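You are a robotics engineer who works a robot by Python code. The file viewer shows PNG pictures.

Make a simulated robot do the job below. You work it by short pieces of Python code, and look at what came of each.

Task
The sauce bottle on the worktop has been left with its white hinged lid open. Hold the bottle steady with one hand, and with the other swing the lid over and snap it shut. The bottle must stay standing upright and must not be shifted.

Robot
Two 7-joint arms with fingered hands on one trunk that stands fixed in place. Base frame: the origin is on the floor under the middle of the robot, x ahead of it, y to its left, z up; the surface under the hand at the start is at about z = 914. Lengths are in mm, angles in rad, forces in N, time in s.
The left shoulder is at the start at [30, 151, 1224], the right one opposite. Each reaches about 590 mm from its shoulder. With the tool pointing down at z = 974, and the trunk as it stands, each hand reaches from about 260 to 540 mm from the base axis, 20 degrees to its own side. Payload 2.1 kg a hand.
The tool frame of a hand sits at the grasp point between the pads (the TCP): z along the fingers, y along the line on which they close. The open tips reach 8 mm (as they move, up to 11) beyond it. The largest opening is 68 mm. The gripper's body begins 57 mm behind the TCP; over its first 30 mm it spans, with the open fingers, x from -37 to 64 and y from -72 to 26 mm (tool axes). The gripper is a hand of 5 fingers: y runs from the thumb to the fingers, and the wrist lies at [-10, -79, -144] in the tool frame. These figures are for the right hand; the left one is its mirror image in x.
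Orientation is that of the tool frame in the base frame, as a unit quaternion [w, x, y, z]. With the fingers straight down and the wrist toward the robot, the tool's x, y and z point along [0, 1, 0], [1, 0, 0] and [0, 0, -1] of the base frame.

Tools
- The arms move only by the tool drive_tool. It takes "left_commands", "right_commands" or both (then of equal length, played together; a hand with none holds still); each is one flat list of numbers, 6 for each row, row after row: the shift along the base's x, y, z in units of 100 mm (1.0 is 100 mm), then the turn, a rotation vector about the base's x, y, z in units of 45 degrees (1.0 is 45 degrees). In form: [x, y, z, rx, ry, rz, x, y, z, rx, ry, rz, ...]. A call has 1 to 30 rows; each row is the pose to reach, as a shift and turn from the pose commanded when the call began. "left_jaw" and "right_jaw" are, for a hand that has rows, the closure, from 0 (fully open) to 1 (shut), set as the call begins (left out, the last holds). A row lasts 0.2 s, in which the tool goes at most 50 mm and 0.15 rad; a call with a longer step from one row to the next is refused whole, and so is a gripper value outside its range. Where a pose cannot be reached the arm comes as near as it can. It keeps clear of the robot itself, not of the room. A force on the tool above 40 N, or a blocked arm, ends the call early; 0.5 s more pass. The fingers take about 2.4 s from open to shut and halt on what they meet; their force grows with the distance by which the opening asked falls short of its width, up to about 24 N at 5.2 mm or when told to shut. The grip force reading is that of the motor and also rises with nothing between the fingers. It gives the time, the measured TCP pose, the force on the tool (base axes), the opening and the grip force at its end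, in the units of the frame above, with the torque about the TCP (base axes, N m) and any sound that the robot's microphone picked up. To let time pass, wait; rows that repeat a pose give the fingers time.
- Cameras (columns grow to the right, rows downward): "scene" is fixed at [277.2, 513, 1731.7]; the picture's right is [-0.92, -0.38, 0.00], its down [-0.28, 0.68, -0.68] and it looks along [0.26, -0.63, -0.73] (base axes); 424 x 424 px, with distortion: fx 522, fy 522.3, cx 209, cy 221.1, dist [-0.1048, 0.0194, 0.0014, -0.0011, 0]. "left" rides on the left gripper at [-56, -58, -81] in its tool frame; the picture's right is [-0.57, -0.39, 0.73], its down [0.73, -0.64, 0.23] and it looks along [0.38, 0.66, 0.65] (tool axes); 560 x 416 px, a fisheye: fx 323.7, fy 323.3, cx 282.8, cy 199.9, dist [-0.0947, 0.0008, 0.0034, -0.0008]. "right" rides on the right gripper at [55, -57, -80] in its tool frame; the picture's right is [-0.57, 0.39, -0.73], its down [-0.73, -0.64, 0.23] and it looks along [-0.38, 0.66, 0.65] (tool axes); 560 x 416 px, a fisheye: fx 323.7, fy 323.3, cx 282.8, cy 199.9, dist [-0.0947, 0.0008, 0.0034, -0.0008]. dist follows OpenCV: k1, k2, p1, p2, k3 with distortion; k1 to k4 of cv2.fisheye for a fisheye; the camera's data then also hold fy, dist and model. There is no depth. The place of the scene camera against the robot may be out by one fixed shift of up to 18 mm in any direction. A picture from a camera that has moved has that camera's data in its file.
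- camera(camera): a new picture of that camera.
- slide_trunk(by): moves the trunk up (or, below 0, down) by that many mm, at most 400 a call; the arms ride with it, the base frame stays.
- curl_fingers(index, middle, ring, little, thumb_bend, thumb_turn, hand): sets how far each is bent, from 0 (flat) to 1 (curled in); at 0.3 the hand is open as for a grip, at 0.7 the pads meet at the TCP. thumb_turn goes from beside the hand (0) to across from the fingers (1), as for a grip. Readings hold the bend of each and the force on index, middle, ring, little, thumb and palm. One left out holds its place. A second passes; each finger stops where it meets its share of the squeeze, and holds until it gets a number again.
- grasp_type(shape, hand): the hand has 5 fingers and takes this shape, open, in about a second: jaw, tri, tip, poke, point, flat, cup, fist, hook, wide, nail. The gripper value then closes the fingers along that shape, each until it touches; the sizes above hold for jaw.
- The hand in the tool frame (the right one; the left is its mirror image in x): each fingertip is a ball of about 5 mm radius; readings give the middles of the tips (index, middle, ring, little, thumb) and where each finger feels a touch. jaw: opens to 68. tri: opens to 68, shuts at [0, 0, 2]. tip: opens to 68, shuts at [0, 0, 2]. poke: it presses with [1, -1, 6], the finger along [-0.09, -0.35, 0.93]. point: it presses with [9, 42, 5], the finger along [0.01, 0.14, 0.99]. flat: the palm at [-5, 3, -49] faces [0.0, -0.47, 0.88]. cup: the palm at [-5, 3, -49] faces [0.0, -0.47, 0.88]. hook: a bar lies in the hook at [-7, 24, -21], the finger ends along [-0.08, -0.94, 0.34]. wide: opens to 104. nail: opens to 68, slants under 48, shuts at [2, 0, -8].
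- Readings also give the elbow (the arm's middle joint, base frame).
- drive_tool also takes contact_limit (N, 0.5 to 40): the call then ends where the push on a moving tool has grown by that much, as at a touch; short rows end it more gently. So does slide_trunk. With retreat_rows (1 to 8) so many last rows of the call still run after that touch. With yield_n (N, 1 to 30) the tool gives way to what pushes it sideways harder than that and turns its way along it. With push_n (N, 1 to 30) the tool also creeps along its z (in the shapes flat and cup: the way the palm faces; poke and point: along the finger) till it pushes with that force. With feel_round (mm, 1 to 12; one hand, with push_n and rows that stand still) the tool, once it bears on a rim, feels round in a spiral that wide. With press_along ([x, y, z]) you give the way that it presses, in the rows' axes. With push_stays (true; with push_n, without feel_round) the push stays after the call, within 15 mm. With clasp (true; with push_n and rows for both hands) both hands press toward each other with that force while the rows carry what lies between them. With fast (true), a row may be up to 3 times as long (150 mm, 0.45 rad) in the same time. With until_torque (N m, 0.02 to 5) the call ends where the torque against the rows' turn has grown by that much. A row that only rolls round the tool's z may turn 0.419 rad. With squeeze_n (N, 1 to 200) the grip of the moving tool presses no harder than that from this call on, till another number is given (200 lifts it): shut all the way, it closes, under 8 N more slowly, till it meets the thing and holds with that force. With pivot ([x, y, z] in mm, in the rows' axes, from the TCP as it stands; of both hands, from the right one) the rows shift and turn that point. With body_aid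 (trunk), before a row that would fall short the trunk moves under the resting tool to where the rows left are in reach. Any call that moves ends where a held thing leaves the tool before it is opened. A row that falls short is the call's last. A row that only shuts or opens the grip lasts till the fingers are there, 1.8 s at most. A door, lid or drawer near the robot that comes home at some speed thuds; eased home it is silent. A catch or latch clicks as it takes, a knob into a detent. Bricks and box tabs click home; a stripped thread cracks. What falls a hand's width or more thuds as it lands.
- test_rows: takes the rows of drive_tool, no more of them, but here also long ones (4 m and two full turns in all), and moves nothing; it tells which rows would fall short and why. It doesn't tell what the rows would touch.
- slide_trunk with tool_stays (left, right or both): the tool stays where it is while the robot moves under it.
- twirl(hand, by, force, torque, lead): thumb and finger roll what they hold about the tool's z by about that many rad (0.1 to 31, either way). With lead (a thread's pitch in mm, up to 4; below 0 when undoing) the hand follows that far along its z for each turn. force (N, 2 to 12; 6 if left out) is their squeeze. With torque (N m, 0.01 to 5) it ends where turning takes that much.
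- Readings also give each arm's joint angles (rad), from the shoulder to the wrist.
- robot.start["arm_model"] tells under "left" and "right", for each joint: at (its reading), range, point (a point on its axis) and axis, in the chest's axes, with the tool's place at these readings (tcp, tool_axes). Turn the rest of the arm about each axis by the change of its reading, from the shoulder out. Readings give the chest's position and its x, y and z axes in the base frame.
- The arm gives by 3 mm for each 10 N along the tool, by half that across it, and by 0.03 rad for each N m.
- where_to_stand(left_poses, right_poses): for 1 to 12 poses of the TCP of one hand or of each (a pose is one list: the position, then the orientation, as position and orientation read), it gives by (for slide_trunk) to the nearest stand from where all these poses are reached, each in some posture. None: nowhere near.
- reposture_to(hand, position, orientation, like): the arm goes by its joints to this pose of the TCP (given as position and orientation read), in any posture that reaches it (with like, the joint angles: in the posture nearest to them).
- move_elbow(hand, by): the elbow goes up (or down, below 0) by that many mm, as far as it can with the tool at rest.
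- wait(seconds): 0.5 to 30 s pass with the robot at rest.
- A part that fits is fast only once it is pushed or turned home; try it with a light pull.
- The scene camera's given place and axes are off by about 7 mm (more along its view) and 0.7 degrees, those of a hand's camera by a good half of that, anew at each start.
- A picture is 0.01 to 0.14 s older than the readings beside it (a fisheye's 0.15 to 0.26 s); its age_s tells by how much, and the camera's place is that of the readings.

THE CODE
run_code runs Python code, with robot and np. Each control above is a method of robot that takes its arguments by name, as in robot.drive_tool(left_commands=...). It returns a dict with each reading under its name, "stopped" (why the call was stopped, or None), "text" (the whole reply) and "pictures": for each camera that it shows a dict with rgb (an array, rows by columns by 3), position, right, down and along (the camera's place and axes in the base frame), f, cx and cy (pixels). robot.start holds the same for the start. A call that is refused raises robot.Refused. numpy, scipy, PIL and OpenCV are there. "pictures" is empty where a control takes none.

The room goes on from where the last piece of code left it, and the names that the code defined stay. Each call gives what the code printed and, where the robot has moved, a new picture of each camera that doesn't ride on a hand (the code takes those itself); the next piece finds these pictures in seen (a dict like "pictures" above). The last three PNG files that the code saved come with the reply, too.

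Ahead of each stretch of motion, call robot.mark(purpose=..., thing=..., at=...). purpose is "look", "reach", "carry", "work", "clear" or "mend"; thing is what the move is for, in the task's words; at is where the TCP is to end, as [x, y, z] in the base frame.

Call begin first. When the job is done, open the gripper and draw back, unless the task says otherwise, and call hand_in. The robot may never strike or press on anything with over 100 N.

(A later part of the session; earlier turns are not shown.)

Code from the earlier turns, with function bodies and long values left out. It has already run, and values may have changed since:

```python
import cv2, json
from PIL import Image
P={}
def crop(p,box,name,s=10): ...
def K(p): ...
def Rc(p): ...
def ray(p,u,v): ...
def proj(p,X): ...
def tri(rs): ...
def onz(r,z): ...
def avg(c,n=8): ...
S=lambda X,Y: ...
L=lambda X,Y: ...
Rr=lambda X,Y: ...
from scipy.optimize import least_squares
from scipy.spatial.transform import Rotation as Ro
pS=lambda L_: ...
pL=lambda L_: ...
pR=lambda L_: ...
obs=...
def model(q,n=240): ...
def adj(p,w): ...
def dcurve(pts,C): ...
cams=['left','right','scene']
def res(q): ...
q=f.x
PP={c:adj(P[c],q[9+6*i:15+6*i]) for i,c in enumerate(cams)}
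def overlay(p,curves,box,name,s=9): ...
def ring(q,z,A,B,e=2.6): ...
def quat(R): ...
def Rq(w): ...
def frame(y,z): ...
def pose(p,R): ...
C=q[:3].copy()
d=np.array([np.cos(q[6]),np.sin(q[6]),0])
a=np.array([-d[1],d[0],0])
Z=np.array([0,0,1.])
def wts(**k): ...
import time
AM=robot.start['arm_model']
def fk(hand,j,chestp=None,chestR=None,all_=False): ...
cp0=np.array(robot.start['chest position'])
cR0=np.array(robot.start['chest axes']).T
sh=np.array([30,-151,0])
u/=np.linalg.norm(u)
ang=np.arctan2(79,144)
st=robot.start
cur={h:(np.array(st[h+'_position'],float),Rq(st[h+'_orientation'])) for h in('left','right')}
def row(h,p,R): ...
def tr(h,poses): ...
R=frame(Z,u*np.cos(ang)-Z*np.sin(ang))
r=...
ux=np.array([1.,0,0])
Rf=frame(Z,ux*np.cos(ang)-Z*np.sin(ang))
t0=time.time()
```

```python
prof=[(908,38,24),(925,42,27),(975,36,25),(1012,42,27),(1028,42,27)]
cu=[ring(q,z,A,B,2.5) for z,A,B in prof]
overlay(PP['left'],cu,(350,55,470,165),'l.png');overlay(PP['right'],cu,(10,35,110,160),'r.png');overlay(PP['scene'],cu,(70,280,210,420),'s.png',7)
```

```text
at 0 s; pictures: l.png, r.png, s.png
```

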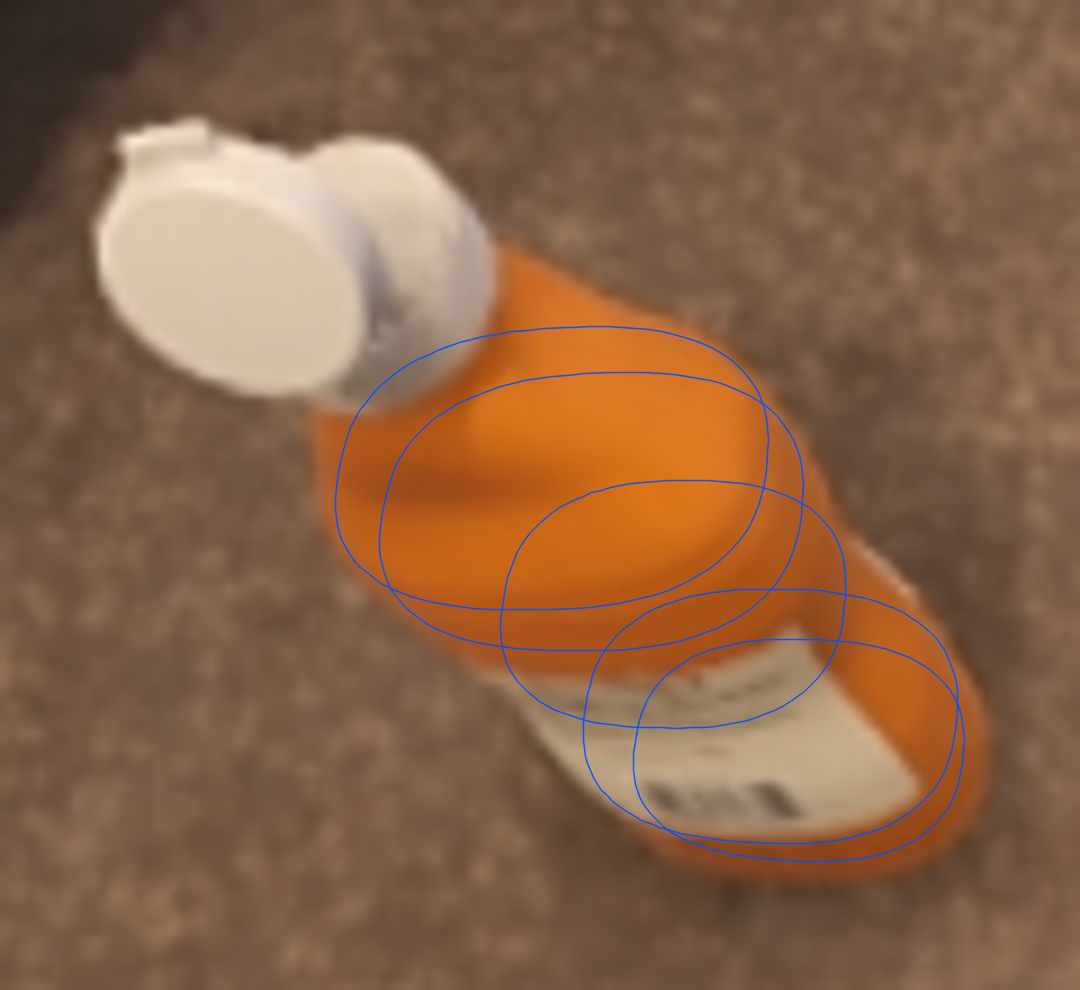

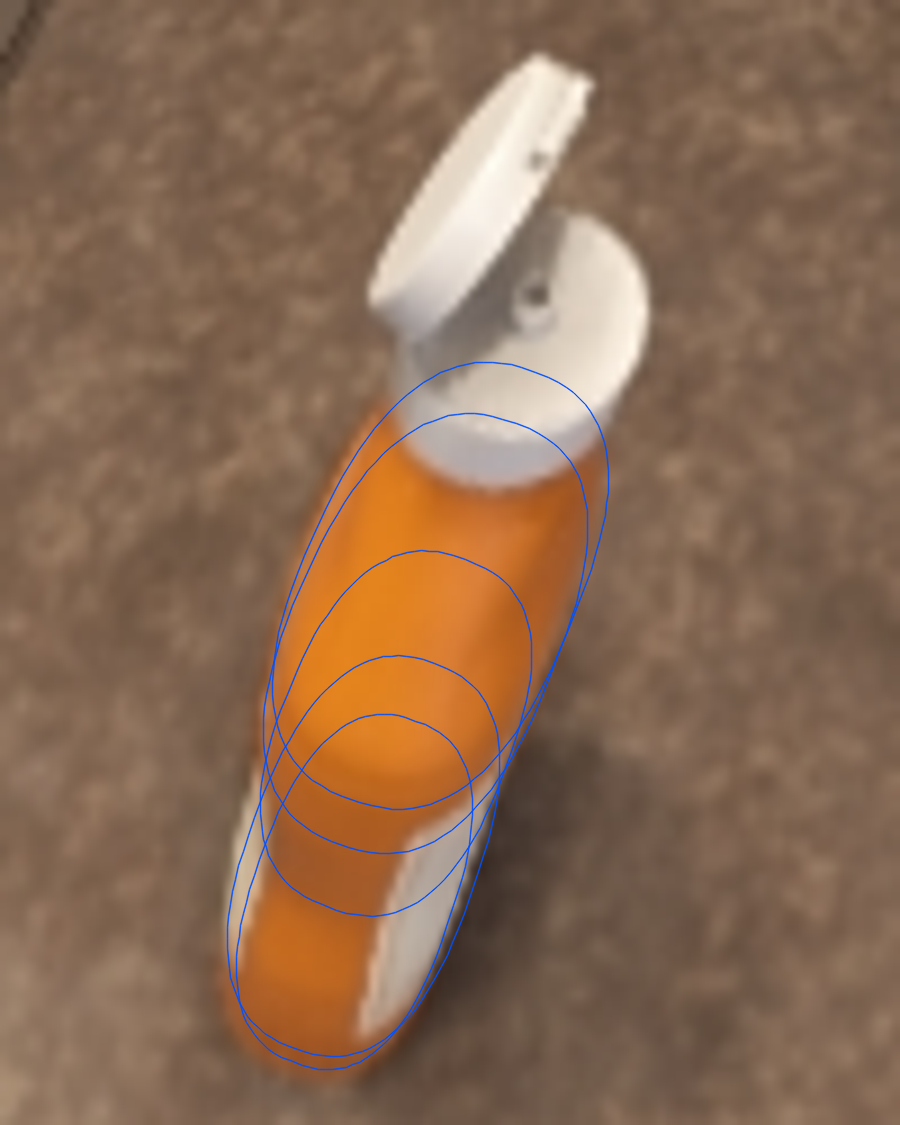

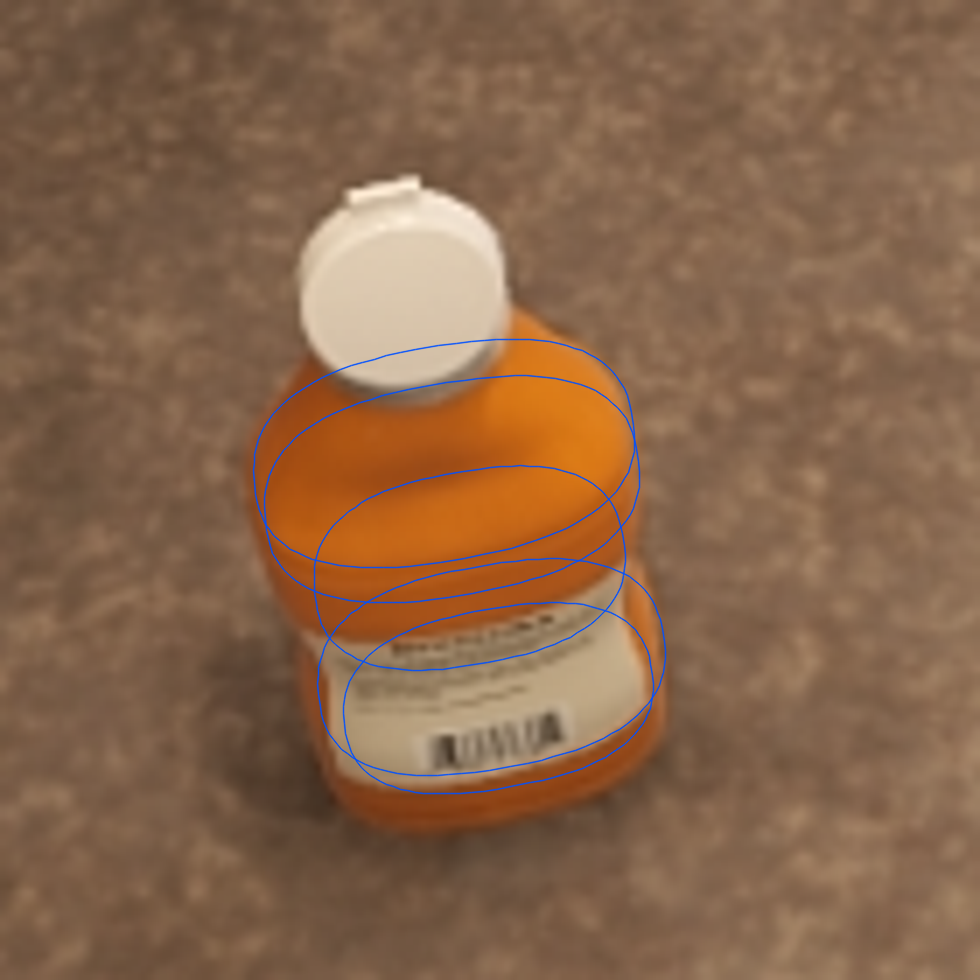

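```python
def upd(r):
    global last
    last=r
    for h in('left','right'):
        if h+'_position' in r: cur[h]=(np.array(r[h+'_position'],float),Rq(r[h+'_orientation']))
    return r
views=[dict(cam=c,p=P[c],tool=cur.get(c)) for c in cams]
robot.mark(purpose='reach',thing='sauce bottle',at=[315,284,1210])
r=upd(robot.slide_trunk(by=-120)); print(r['text'])
P1={c:avg(c,3) for c in cams}; T1=dict(cur)
for c in('left','right'):
    print(proj(P1[c],C))
    Image.fromarray(P1[c]['rgb']).resize((1120,832),Image.BICUBIC).save(c[0]+'.png')
```

```text
time_s: 2.0
left_position: [306.3, 283.4, 1210.8]
left_orientation: [0.0, 0.707, 0.707, -0.001]
left_ft_force: [-0.8, 0.2, 0.4]
left_torque: [-0.04, -0.01, 0.0]
left_width: 67.5
left_gripper_force: 0.0
left_shape: jaw
left_bend: [0.3, 0.3, 0.3, 0.3, 0.3, 0.97]
left_finger forces: [0.1, 0.0, 0.0, 0.0, 0.0, 0.0]
left_fingertips: [[-4.2, 38.3, 2.2], [6.7, 39.4, 2.7], [19.1, 38.6, -0.1], [27.9, 36.6, -11.8], [-0.7, -39.1, 1.0]]
left_joint angles: [2.262, 1.101, -1.08, 1.504, 1.517, -2.019, 0.384]
left_elbow: [130.0, 337.2, 1180.7]
right_position: [413.6, -35.2, 1233.9]
right_orientation: [0.0, 0.707, 0.707, -0.001]
right_ft_force: [-0.2, 0.0, 0.5]
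right_torque: [0.01, -0.01, 0.02]
right_width: 67.7
right_gripper_force: 0.0
right_shape: jaw
right_bend: [0.3, 0.3, 0.3, 0.3, 0.3, 0.97]
right_finger forces: [0.0, 0.0, 0.1, 0.0, 0.0, 0.0]
right_fingertips: [[3.3, 38.0, 1.9], [-6.8, 39.5, 2.7], [-17.3, 39.0, 0.4], [-28.2, 37.0, -12.0], [-0.6, -38.8, 0.3]]
right_joint angles: [2.119, -0.14, -0.386, 0.658, 0.389, -2.002, 0.38]
right_elbow: [221.9, -106.7, 1218.3]
trunk travel left (down, up): [-343.0, 560.0]
chest position: [23.7, 0.7, 1104.0]
chest axes: [[0.9959, -0.0002, -0.0907], [0.0, 1.0, -0.0018], [0.0907, 0.0018, 0.9959]]
[[331.92  30.15]]
[[100.99   1.51]]
at 2 s; pictures: scene, l.png, r.png
```

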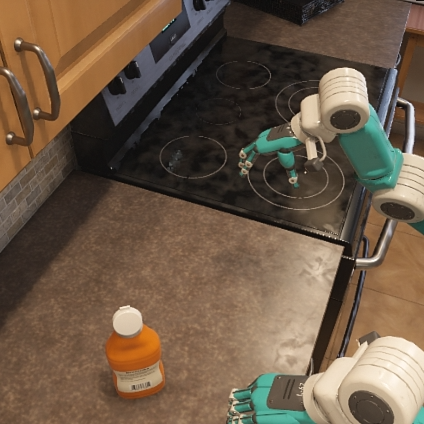

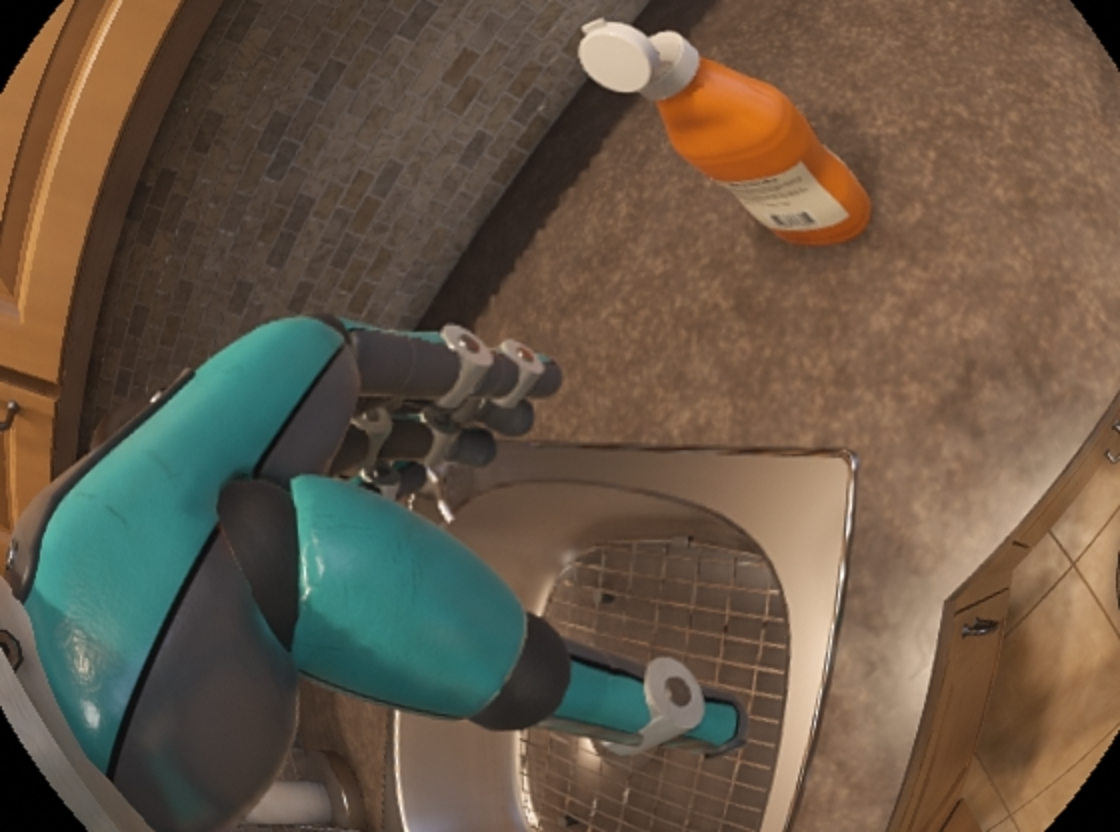

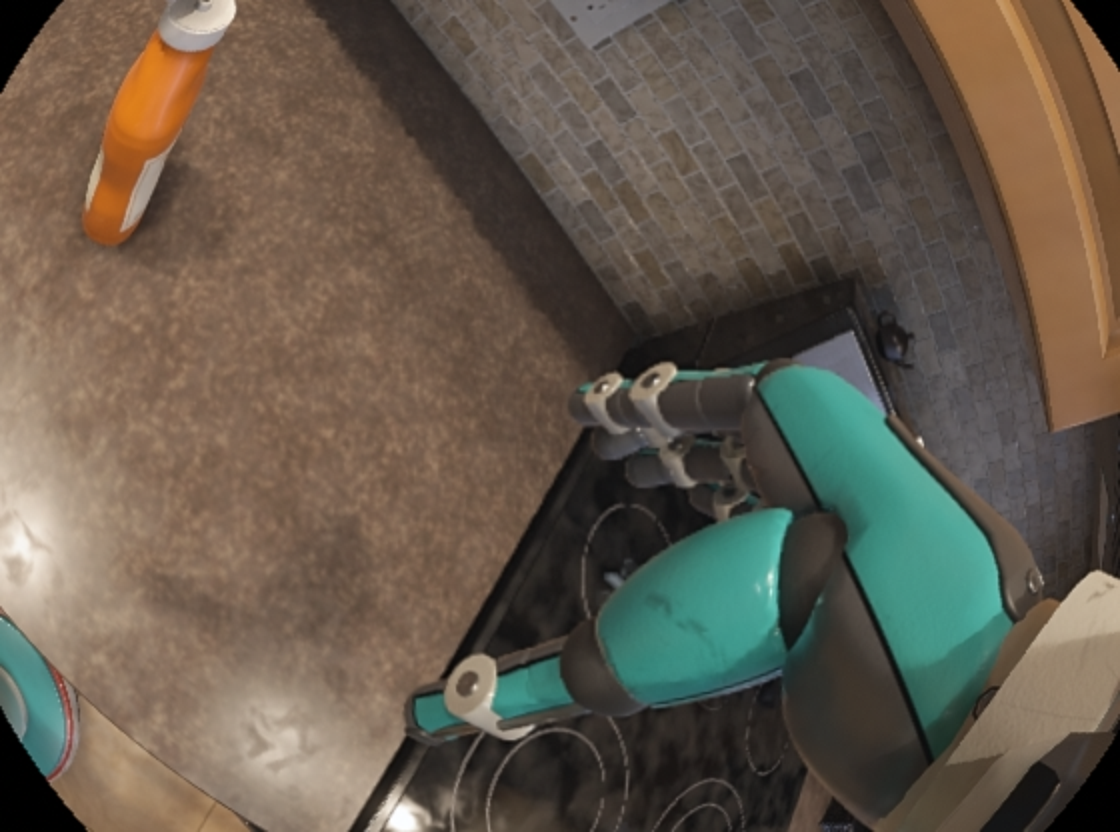

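```python
views+= [dict(cam=c,p=P1[c],tool=T1[c]) for c in('left','right')]
gs=1.5
gx=np.arange(290,860,gs); gy=np.arange(-230,480,gs)
GX,GY=np.meshgrid(gx,gy); G=np.c_[GX.ravel(),GY.ravel(),np.full(GX.size,914.)]
def rect(p):
    uv=proj(p,G).astype(np.float32)
    return cv2.remap(p['rgb'],uv[:,0].reshape(GX.shape),uv[:,1].reshape(GX.shape),cv2.INTER_CUBIC)
RV=[rect(v['p']) for v in views]
Image.fromarray(np.vstack([np.hstack(RV[:3]),np.hstack(RV[3:]+[RV[0]*0])])).save('rect.png')
def hp(im):
    g=np.log(cv2.cvtColor(im,cv2.COLOR_RGB2GRAY).astype(np.float32)+5); return cv2.GaussianBlur(g,(0,0),0.9)-cv2.GaussianBlur(g,(0,0),6)
def okm(im):
    h=cv2.cvtColor(im,cv2.COLOR_RGB2HSV); m=((h[...,0]<20)|(h[...,0]>170))&(h[...,1]<125)&(h[...,1]>15)&(h[...,2]>45)&(h[...,2]<205)
    return cv2.erode(cv2.medianBlur(m.astype(np.uint8),5),np.ones((9,9),np.uint8))>0
def match(i,j,w=18,s=14):
    A,B=hp(RV[i]),hp(RV[j]); ma,mb=okm(RV[i]),okm(RV[j]); out=[]
    for y in range(w+s,A.shape[0]-w-s,22):
        for x in range(w+s,A.shape[1]-w-s,22):
            if not(ma[y-w:y+w+1,x-w:x+w+1].all() and mb[y-w:y+w+1,x-w:x+w+1].all()): continue
            c=cv2.matchTemplate(B[y-w-s:y+w+s+1,x-w-s:x+w+s+1],A[y-w:y+w+1,x-w:x+w+1],cv2.TM_CCOEFF_NORMED)
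            iy,ix=np.unravel_index(c.argmax(),c.shape)
            if c.max()<0.6 or min(iy,ix)==0 or max(iy,ix)>=2*s: continue
            dx=ix-s+.5*(c[iy,ix-1]-c[iy,ix+1])/(c[iy,ix-1]-2*c[iy,ix]+c[iy,ix+1]); dy=iy-s+.5*(c[iy-1,ix]-c[iy+1,ix])/(c[iy-1,ix]-2*c[iy,ix]+c[iy+1,ix])
            out.append([*proj(views[i]['p'],[gx[x],gy[y],914])[0],*proj(views[j]['p'],[gx[x]+dx*gs,gy[y]+dy*gs,914])[0],dx*gs,dy*gs])
    return np.array(out)
MT={}
for i in range(5):
    for j in range(i+1,5):
        m=match(i,j)
        if len(m): MT[i,j]=m; print(i,j,len(m),np.median(m[:,4:],0),m[:,4:].std(0))
crop(P1['left'],(280,0,360,60),'l.png',13)
crop(P1['right'],(60,0,130,50),'r.png',13)
```

```text
0 1 106 [-0.83 -2.88] [3.26 4.61]
0 2 19 [-3.58 19.08] [1.59 1.22]
0 3 100 [1.07 1.26] [1.02 1.34]
0 4 81 [-1.02 -2.04] [3.84 2.71]
1 2 14 [-4.12 19.51] [1.12 0.52]
1 3 56 [0.46 5.25] [4.09 5.  ]
1 4 142 [-0.91  0.03] [0.51 0.43]
2 3 19 [  4.16 -18.37] [2.07 1.5 ]
2 4 19 [  2.99 -19.1 ] [1.58 2.37]
3 4 35 [ 1.09 -4.4 ] [3.1  2.45]
at 2 s; pictures: rect.png, l.png, r.png
```

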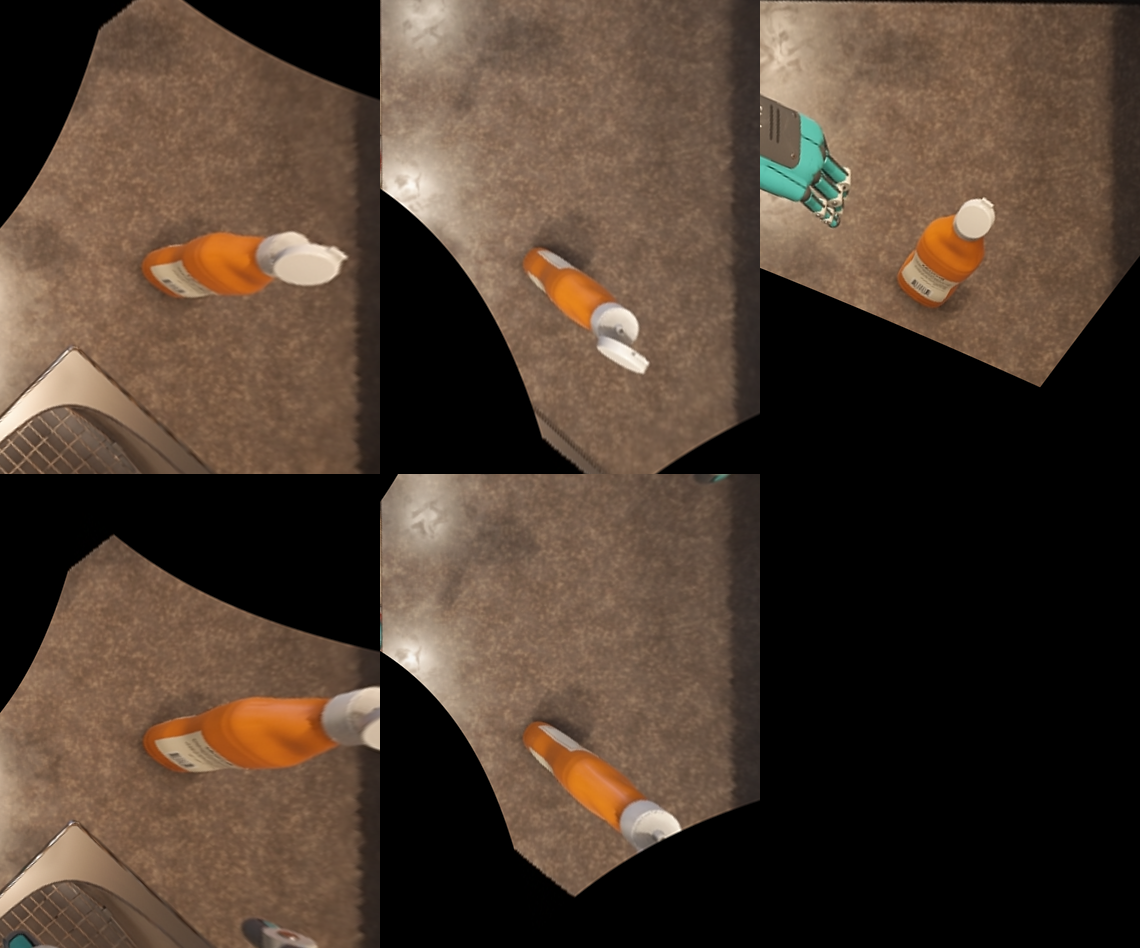

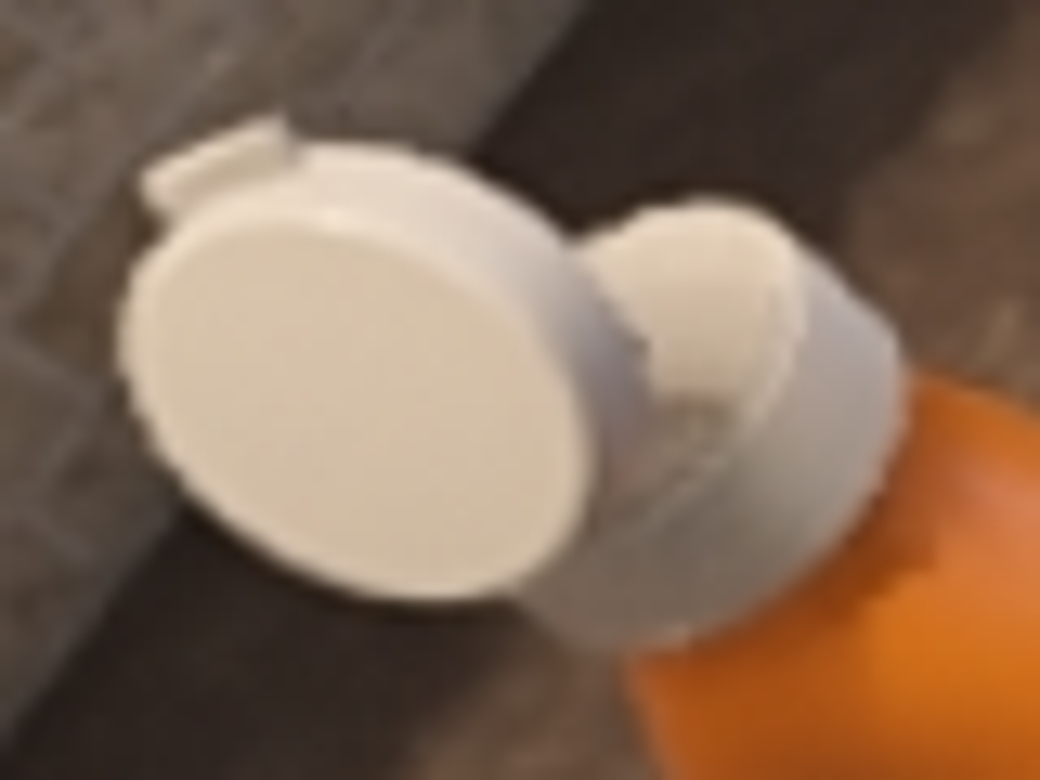

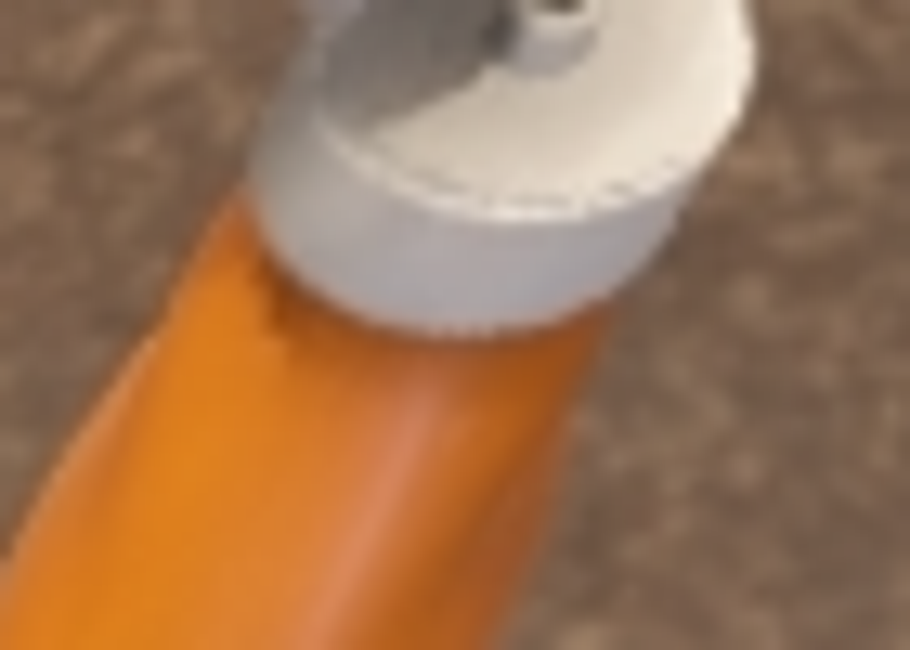

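```python
def adjc(p,w):
    p=dict(p); R0=Rc(p); U,_,Vt=np.linalg.svd(R0); R0=U@Vt; R1=R0@Ro.from_rotvec(w[3:6]).as_matrix()
    p['position']=p['position']+R0@w[:3]; p['right'],p['down'],p['along']=R1.T; return p
def rays(p,uv):
    pt=np.ascontiguousarray(uv,float).reshape(-1,1,2)
    n=(cv2.fisheye.undistortPoints if p['model']=='fisheye' else cv2.undistortPoints)(pt,K(p),np.array(p['dist'],float))[:,0]
    return np.c_[n,np.ones(len(n))]@Rc(p).T
def plane(p,uv,z): D=rays(p,uv); return p['position']+D*((z-p['position'][2])/D[:,2])[:,None]
px=lambda L_,x0,y0,s:np.array(L_)/s-.5+[x0,y0]
vi={'left':0,'right':1,'scene':2}
OB=[(vi[c],k,pts) for c,k,pts in obs]
OB+=[(3,'lt',px([(120,340),(140,265),(200,215),(290,200),(400,222),(490,280),(560,365),(592,460),(570,545),(500,592),(420,600),(300,570),(200,500),(140,420)],280,0,13)),
(3,'lb',px([(320,143),(400,148),(480,180),(560,240),(620,315),(650,390)],280,0,13)),
(3,'ct',px([(600,235),(660,207),(720,200),(775,222),(803,290),(785,370),(740,440)],280,0,13)),
(3,'cb',px([(908,380),(890,470),(830,555),(760,615),(680,648),(610,655)],280,0,13)),
(4,'ct',px([(318,115),(370,175),(450,212),(540,223),(630,208),(700,165),(745,100),(757,50)],60,0,13)),
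(4,'cb',px([(248,180),(275,250),(350,313),(460,340),(560,320),(630,275)],60,0,13))]
def vadj(x): return [adjc(v['p'],x[10+6*vi[v['cam']]:16+6*vi[v['cam']]]) for v in views]
extra=[]
def res2(x):
    M=model(x); V=vadj(x); out=[]
    for i,k,pts in OB: out+=list(dcurve(pts,proj(V[i],M[k]))/0.5)
    for (i,j),m in MT.items():
        out+=list(((plane(V[i],m[:,:2],x[9])-plane(V[j],m[:,2:4],x[9]))[:,:2]/0.7).ravel())
    for i,c in enumerate(cams):
        w=x[10+6*i:16+6*i]; out+=list(w[:3]/(9 if c=='scene' else 2.5))+list(w[3:]/(0.008 if c=='scene' else 0.005))
    out+=[(x[8]-1)/1.5,(x[9]-914)/3]
    for fn in extra: out+=list(fn(x,V))
    return np.array(out)
x=np.r_[q[:9],914,np.zeros(18)]
def fit():
    global x,C,d,a,V
    f=least_squares(res2,x,x_scale=np.r_[[1]*6,.02,.02,1,1,([1]*3+[.003]*3)*3],loss='soft_l1'); x=f.x
    print(x[:10],np.degrees(x[6:8]),f.cost,len(f.fun)); print(x[10:].reshape(3,6)*[1,1,1,57,57,57])
    print(np.sqrt(np.diag(np.linalg.inv(f.jac.T@f.jac)))[:10])
    C=x[:3].copy(); d=np.array([np.cos(x[6]),np.sin(x[6]),0]); a=np.array([-d[1],d[0],0]); V=vadj(x)
fit()
prof=[(x[9],38,25),(930,42,28),(985,36,26),(1022,42,28),(1040,42,28)]
cu=[ring(x,z,A,B,2.5) for z,A,B in prof]+list(model(x).values())
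overlay(V[3],cu,(280,0,445,130),'l.png',7);overlay(V[4],cu,(30,0,130,130),'r.png',8);overlay(V[2],cu,(70,280,210,420),'s.png',7)
```

```text
[ 532.08  180.49 1111.98   19.48   14.14    8.58   -0.95    1.13    2.02
  918.63] [-54.59  64.93] 310.6948572474814 1313
[[  2.36  -1.62   0.14  -0.27  -0.07   0.3 ]
 [ -0.41  -1.32 -16.19   0.03   0.01   0.01]
 [ -3.42  -5.86   9.92   0.31   0.78   0.56]]
[2.36 2.53 2.37 0.14 0.4  0.38 0.01 0.01 0.58 2.35]
at 2 s; pictures: l.png, r.png, s.png
```

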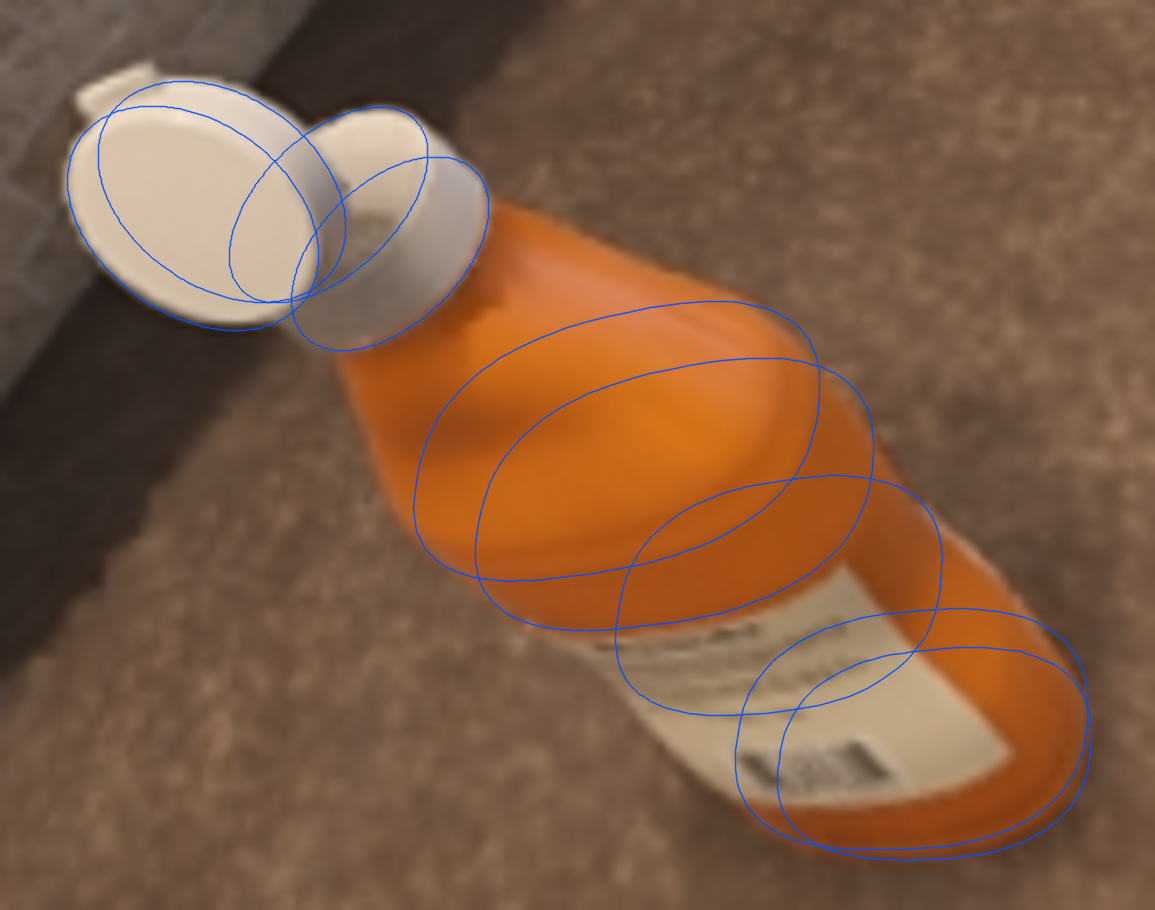

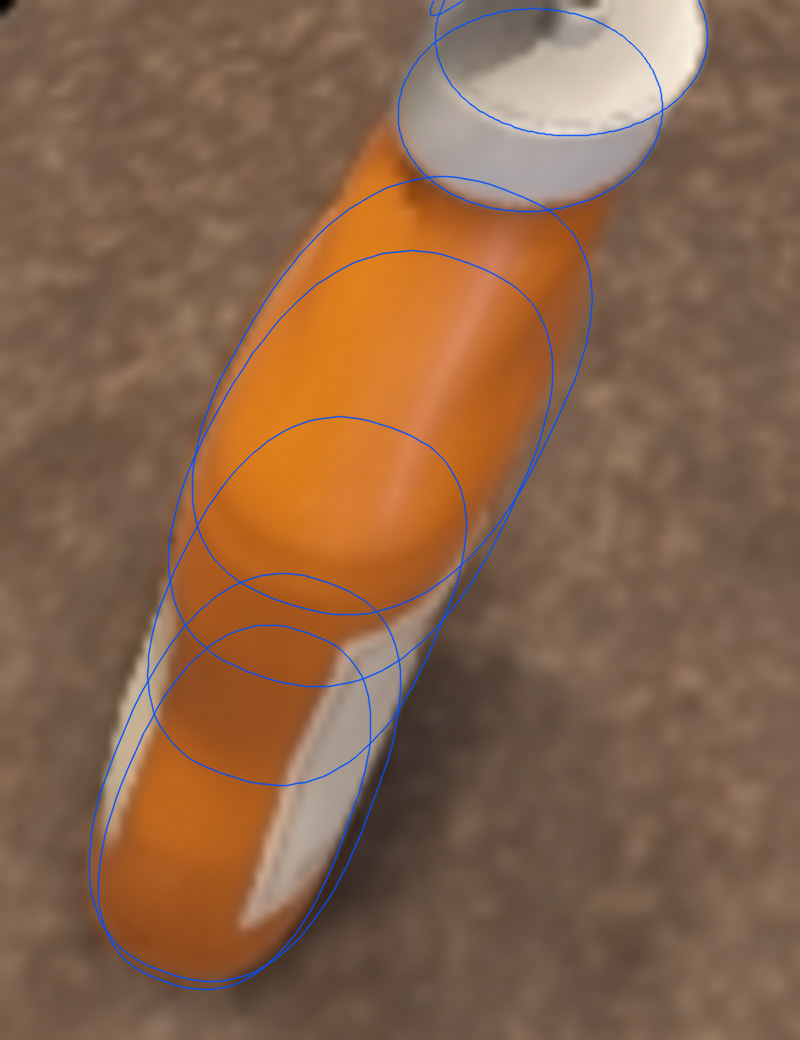

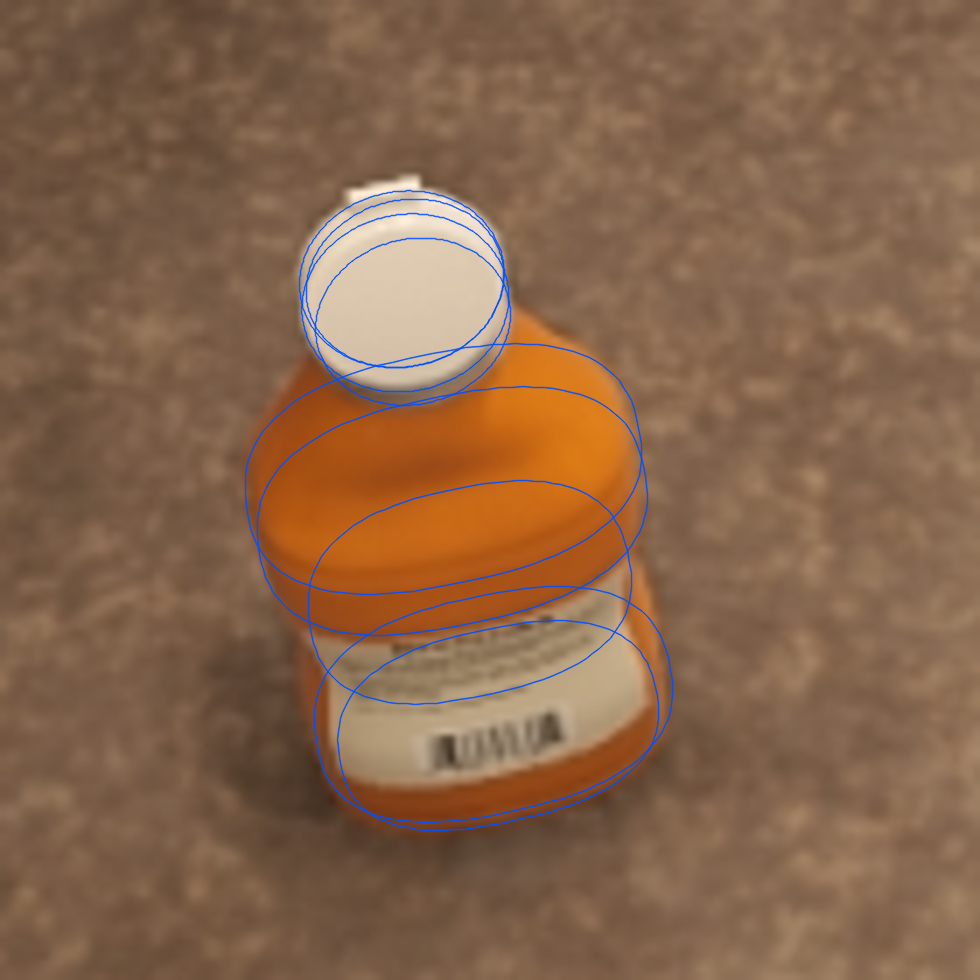

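```python
def tips(h,r=None):
    r=r or last; p=np.array(r[h+'_position']); R=Rq(r[h+'_orientation']); return p+np.array(r[h+'_fingertips'])@R.T
def ball(p,c,rad=5):
    v=c-p['position']; v/=np.linalg.norm(v); e1=np.cross(v,[0.3,0.2,1]); e1/=np.linalg.norm(e1); e2=np.cross(v,e1); th=np.linspace(0,2*np.pi,40)[:,None]
    return c+rad*(np.cos(th)*e1+np.sin(th)*e2)
r1=last
overlay(P1['left'],[ball(P1['left'],t) for t in tips('left')],(200,150,400,400),'l.png',4)
overlay(P1['right'],[ball(P1['right'],t) for t in tips('right')],(180,150,380,400),'r.png',4)
ps=adjc(P1['scene'],x[22:28])
overlay(ps,[ball(ps,t) for t in tips('right')],(225,110,335,200),'s.png',9)
```

```text
at 2 s; pictures: l.png, r.png, s.png
```

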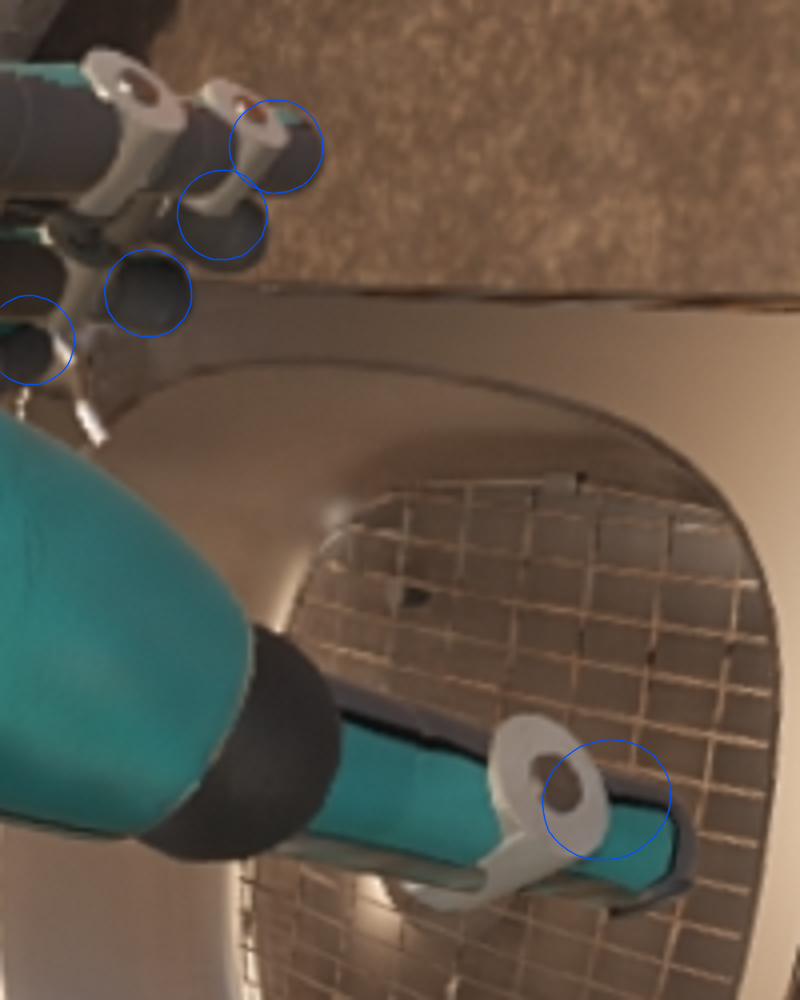

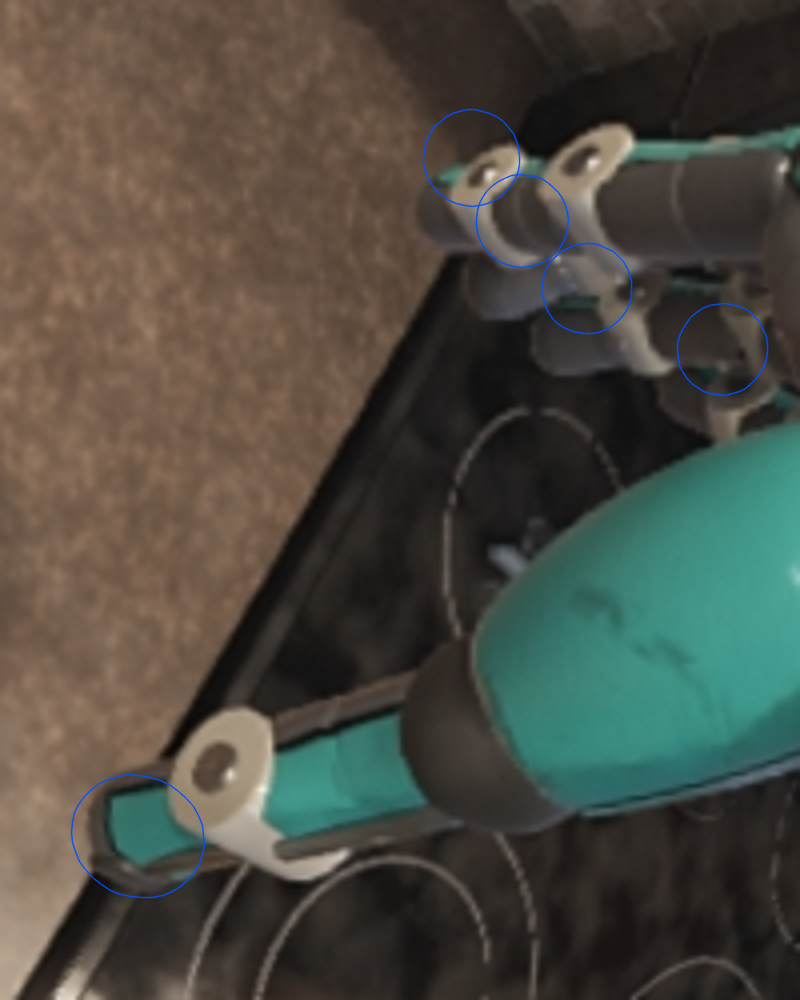

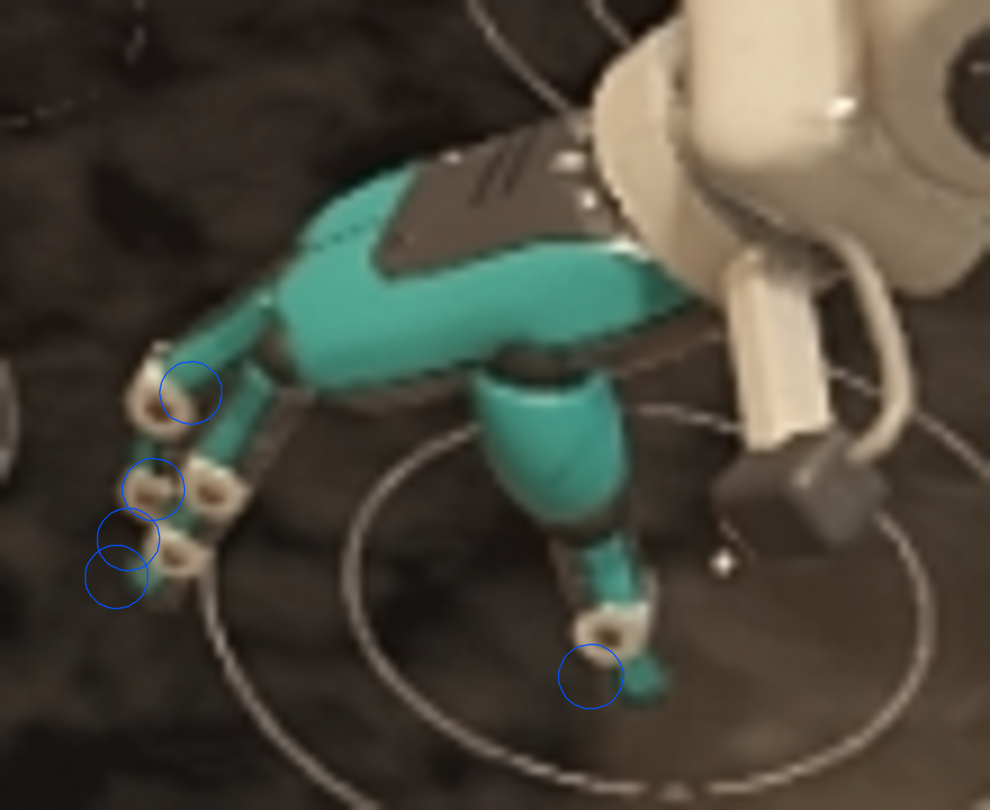

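```python
tl=tips('left',r1); trr=tips('right',r1)
oL=px([(279,149),(222,226),(149,296),(634,836)],200,150,4); oR=px([(460,208),(508,277),(572,335),(148,828)],180,150,4)
oS=px([(153,585),(630,680)],225,110,9)
extra=[lambda x,V:((proj(V[3],tl[[0,1,2,4]])-oL)/1.5).ravel(),lambda x,V:((proj(V[4],trr[[0,1,2,4]])-oR)/1.5).ravel(),lambda x,V:((proj(V[2],trr[[0,4]])-oS)/1.0).ravel()]
fit()
def chest(r=None):
    r=r or last; return np.array(r['chest position']),np.array(r['chest axes']).T
def path(h,way,n,ease=True):
    # way: list of (p,R); smooth spline from current pose
    from scipy.interpolate import CubicSpline
    from scipy.spatial.transform import RotationSpline
    W=[cur[h]]+way; ps=np.array([w[0] for w in W]); Rs=Ro.from_matrix([w[1] for w in W])
    seg=[max(np.linalg.norm(ps[i+1]-ps[i])/50,(Rs[i+1]*Rs[i].inv()).magnitude()/0.15,1e-3) for i in range(len(W)-1)]
    s=np.r_[0,np.cumsum(seg)]; s/=s[-1]
    t=np.arange(1,n+1)/n
    if ease: t=0.5*t+0.5*(3*t**2-2*t**3)
    pp=CubicSpline(s,ps,bc_type='natural')(t); RR=RotationSpline(s,Rs)(t).as_matrix()
    return list(zip(pp,RR))
tilt=np.radians(18)
zL=d*np.cos(tilt)-Z*np.sin(tilt); RL=frame(a,zL)
gL=np.r_[C[:2],995.]
pre=gL-zL*75
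print(pre,Ro.from_matrix(RL@cur['left'][1].T).magnitude())
pl=path('left',[(pre,RL)],16)
print(tr('left',pl+[(gL-zL*35,RL),(gL+zL*5,RL)])['text'])
# flat right hand, palm down
def Rflat(yaw,pitch=0,roll=0):
    f_=np.array([np.cos(yaw),np.sin(yaw),0]); l_=np.cross(Z,f_)
    ft=np.array([0,0.88,0.47]);ft/=np.linalg.norm(ft); nt=np.array([0,-ft[2],ft[1]]); xt=np.array([1.,0,0])
    R=np.c_[l_,f_,-Z]@np.c_[xt,ft,nt].T
    return Ro.from_rotvec(l_*pitch).as_matrix()@Ro.from_rotvec(f_*roll).as_matrix()@R
tipF=np.array([-5,71,-13.])
for yaw in (30,35,40,45):
  for pit in (-8,0,8):
    R=Rflat(np.radians(yaw),np.radians(pit))
    ps_=[(C+d*dd+Z*zz+a*3-R@tipF,R) for dd,zz in((-50,60),(-45,30),(-15,28),(5,22),(8,10))]
    print(yaw,pit,tr('right',ps_)['text'].split('\n')[0])
```

```text
[ 536.09  183.78 1112.24   19.5    14.14    8.6    -0.95    1.13    1.98
  918.89] [-54.39  64.89] 322.30380459091214 1333
[[ -0.36  -2.53   3.01  -0.46  -0.14   0.11]
 [  0.43  -6.01 -14.24   0.24  -0.06  -0.17]
 [ -6.71  -5.85   8.65   0.29   0.6    0.33]]
[0.65 0.45 0.61 0.15 0.4  0.38 0.01 0.01 0.58 0.55]
[ 494.55  241.77 1018.18] 1.3822558244339151
every row is in reach
left fingertips at the last pose, as now bent (base frame): [[569.0, 198.0, 996.0], [568.0, 200.0, 986.0], [565.0, 205.0, 976.0], [554.0, 217.0, 971.0], [505.0, 154.0, 993.0]]
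30 -8 every row is in reach
30 0 right hand would fall short: row 1 (row 1: joint 2 at its end (1 is at the shoulder); short by 19.0 mm and 0.052 rad; another posture of the arm reaches the last pose; with body_aid the robot looks for a place from which the rows are in reach)
30 8 right hand would fall short: row 1, 2, 3 (row 1: joint 2 at its end (1 is at the shoulder); short by 55.0 mm and 0.122 rad; another posture of the arm reaches the last pose; with body_aid the robot looks for a place from which the rows are in reach)
35 -8 every row is in reach
35 0 right hand would fall short: row 1 (row 1: joint 2 at its end (1 is at the shoulder); short by 9.0 mm and 0.017 rad; another posture of the arm reaches the last pose; with body_aid the robot looks for a place from which the rows are in reach)
35 8 right hand would fall short: row 1, 2, 3 (row 1: joint 2 at its end (1 is at the shoulder); short by 51.0 mm and 0.14 rad; another posture of the arm reaches the last pose; with body_aid the robot looks for a place from which the rows are in reach)
40 -8 every row is in reach
40 0 every row is in reach
40 8 right hand would fall short: row 1, 2, 3, 4 (row 1: joint 2 at its end (1 is at the shoulder); short by 47.0 mm and 0.14 rad; the last pose is in reach with the trunk moved by 50.0 mm; with body_aid the robot looks for a place from which the rows are in reach)
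45 -8 every row is in reach
45 0 every row is in reach
45 8 right hand would fall short: row 1, 2, 3, 4, 5 (row 1: joint 2 at its end (1 is at the shoulder); short by 48.0 mm and 0.157 rad; no clear posture reaches the last pose from here; it does with the tool turned by [0.367, -0.367, 0.0] rad about the base axes; with body_aid the robot looks for a place from which the rows are in reach)
at 2 s; pictures: scene
```

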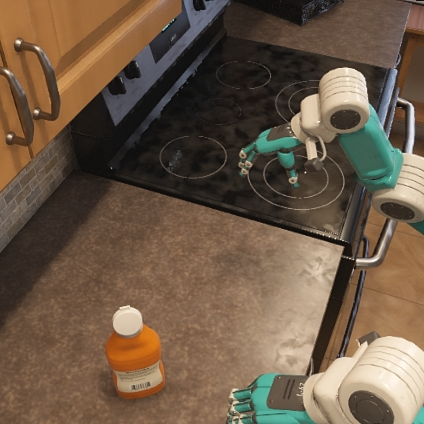

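```python
yawR=np.radians(40); RR=Rflat(yawR,np.radians(-2)); fR=np.array([np.cos(yawR),np.sin(yawR),0])
stage=C-d*52+Z*28-fR*60-RR@tipF
print(stage,Ro.from_matrix(RR@cur['right'][1].T).magnitude())
n=14
pl=path('left',[(pre,RL)],n); pr=path('right',[(stage,RR)],n)
def flat(h,ps): return [float(v) for p,R in ps for v in row(h,p,R)]
print(robot.test_rows(left_commands=flat('left',pl),right_commands=flat('right',pr))['text'])
pl2=pl+[(gL-zL*35,RL)]+[(gL+zL*5,RL)]*7
pr2=pr+[pr[-1]]*2+[(C+d*dd+Z*zz+a*aa-RR@tipF,RR) for dd,zz,aa in((-52,28,-30),(-52,28,5),(-30,28,5),(-15,28,5),(0,22,5),(3,8,5))]
print(robot.test_rows(left_commands=flat('left',pl2),right_commands=flat('right',pr2))['text'])
```

```text
[ 414.57  156.03 1093.38] 0.8683777428710071
every row is in reach
left fingertips at the last pose, as now bent (base frame): [[525.0, 259.0, 1021.0], [524.0, 262.0, 1010.0], [520.0, 267.0, 1001.0], [510.0, 279.0, 995.0], [461.0, 216.0, 1018.0]]
right fingertips at the last pose, as now bent (base frame): [[436.0, 178.0, 1109.0], [444.0, 171.0, 1109.0], [450.0, 161.0, 1112.0], [451.0, 149.0, 1121.0], [387.0, 132.0, 1072.0]]
every row is in reach
left fingertips at the last pose, as now bent (base frame): [[569.0, 198.0, 996.0], [568.0, 200.0, 986.0], [565.0, 205.0, 976.0], [554.0, 217.0, 971.0], [505.0, 154.0, 993.0]]
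right fingertips at the last pose, as now bent (base frame): [[518.0, 175.0, 1089.0], [526.0, 168.0, 1089.0], [532.0, 158.0, 1092.0], [533.0, 146.0, 1101.0], [469.0, 129.0, 1052.0]]
at 2 s; pictures: scene
```

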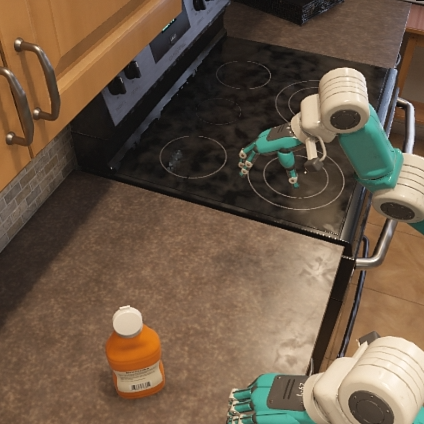

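```python
robot.mark(purpose='reach',thing='sauce bottle',at=[float(v) for v in pre])
r=upd(robot.grasp_type(shape='wide',hand='left'))
robot.mark(purpose='reach',thing='white hinged lid',at=[float(v) for v in stage])
r=upd(robot.grasp_type(shape='flat',hand='right')); print(r['text'])
Rf0=Rflat(0); print(np.array(r['right_fingertips'])@Rf0.T, Rf0@[-5,3,-49], Rf0@[-10,-79,-144])
```

```text
time_s: 4.2
left_position: [303.5, 283.0, 1210.2]
left_orientation: [0.0, 0.707, 0.707, -0.001]
left_ft_force: [0.2, 0.3, -0.5]
left_torque: [0.01, 0.0, 0.0]
left_width: 95.4
left_gripper_force: 0.1
left_shape: wide
left_bend: [0.09, 0.14, 0.1, 0.0, 0.0, 1.0]
left_finger forces: [0.0, 0.0, 0.0, 0.1, 0.1, 0.0]
left_fingertips: [[-3.4, 56.3, -7.9], [5.5, 55.9, -9.0], [18.0, 57.5, -12.1], [29.8, 50.8, -25.3], [0.5, -55.5, -9.4]]
left_joint angles: [2.26, 1.105, -1.08, 1.508, 1.518, -2.018, 0.386]
left_elbow: [132.4, 335.5, 1177.4]
right_position: [414.6, -36.5, 1233.3]
right_orientation: [0.0, 0.707, 0.707, -0.002]
right_ft_force: [0.5, 0.7, -0.3]
right_torque: [-0.01, 0.02, 0.0]
right_width: 0.0
right_gripper_force: 0.1
right_shape: flat
right_bend: [0.03, 0.02, 0.04, 0.07, 0.31, 0.1]
right_finger forces: [0.0, 0.1, 0.0, 0.1, 0.0, 0.0]
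right_fingertips: [[6.9, 60.3, -13.3], [-6.6, 67.9, -11.0], [-20.9, 60.4, -12.4], [-35.3, 47.0, -19.6], [32.7, 33.7, -29.9]]
right_joint angles: [2.117, -0.14, -0.386, 0.66, 0.389, -2.002, 0.38]
right_elbow: [220.9, -110.2, 1220.5]
trunk travel left (down, up): [-343.0, 560.0]
chest position: [23.9, 0.7, 1103.9]
chest axes: [[0.9959, -0.0002, -0.0909], [0.0, 1.0, -0.0018], [0.0909, 0.0018, 0.9959]]
[[ 46.92   6.9   40.14]
 [ 54.71  -6.6   41.69]
 [ 47.44 -20.9   39.39]
 [ 32.22 -35.3   39.43]
 [ 15.64  32.7   42.25]] [-20.44  -5.    44.64] [-137.52  -10.     89.8 ]
at 4 s; pictures: scene
```

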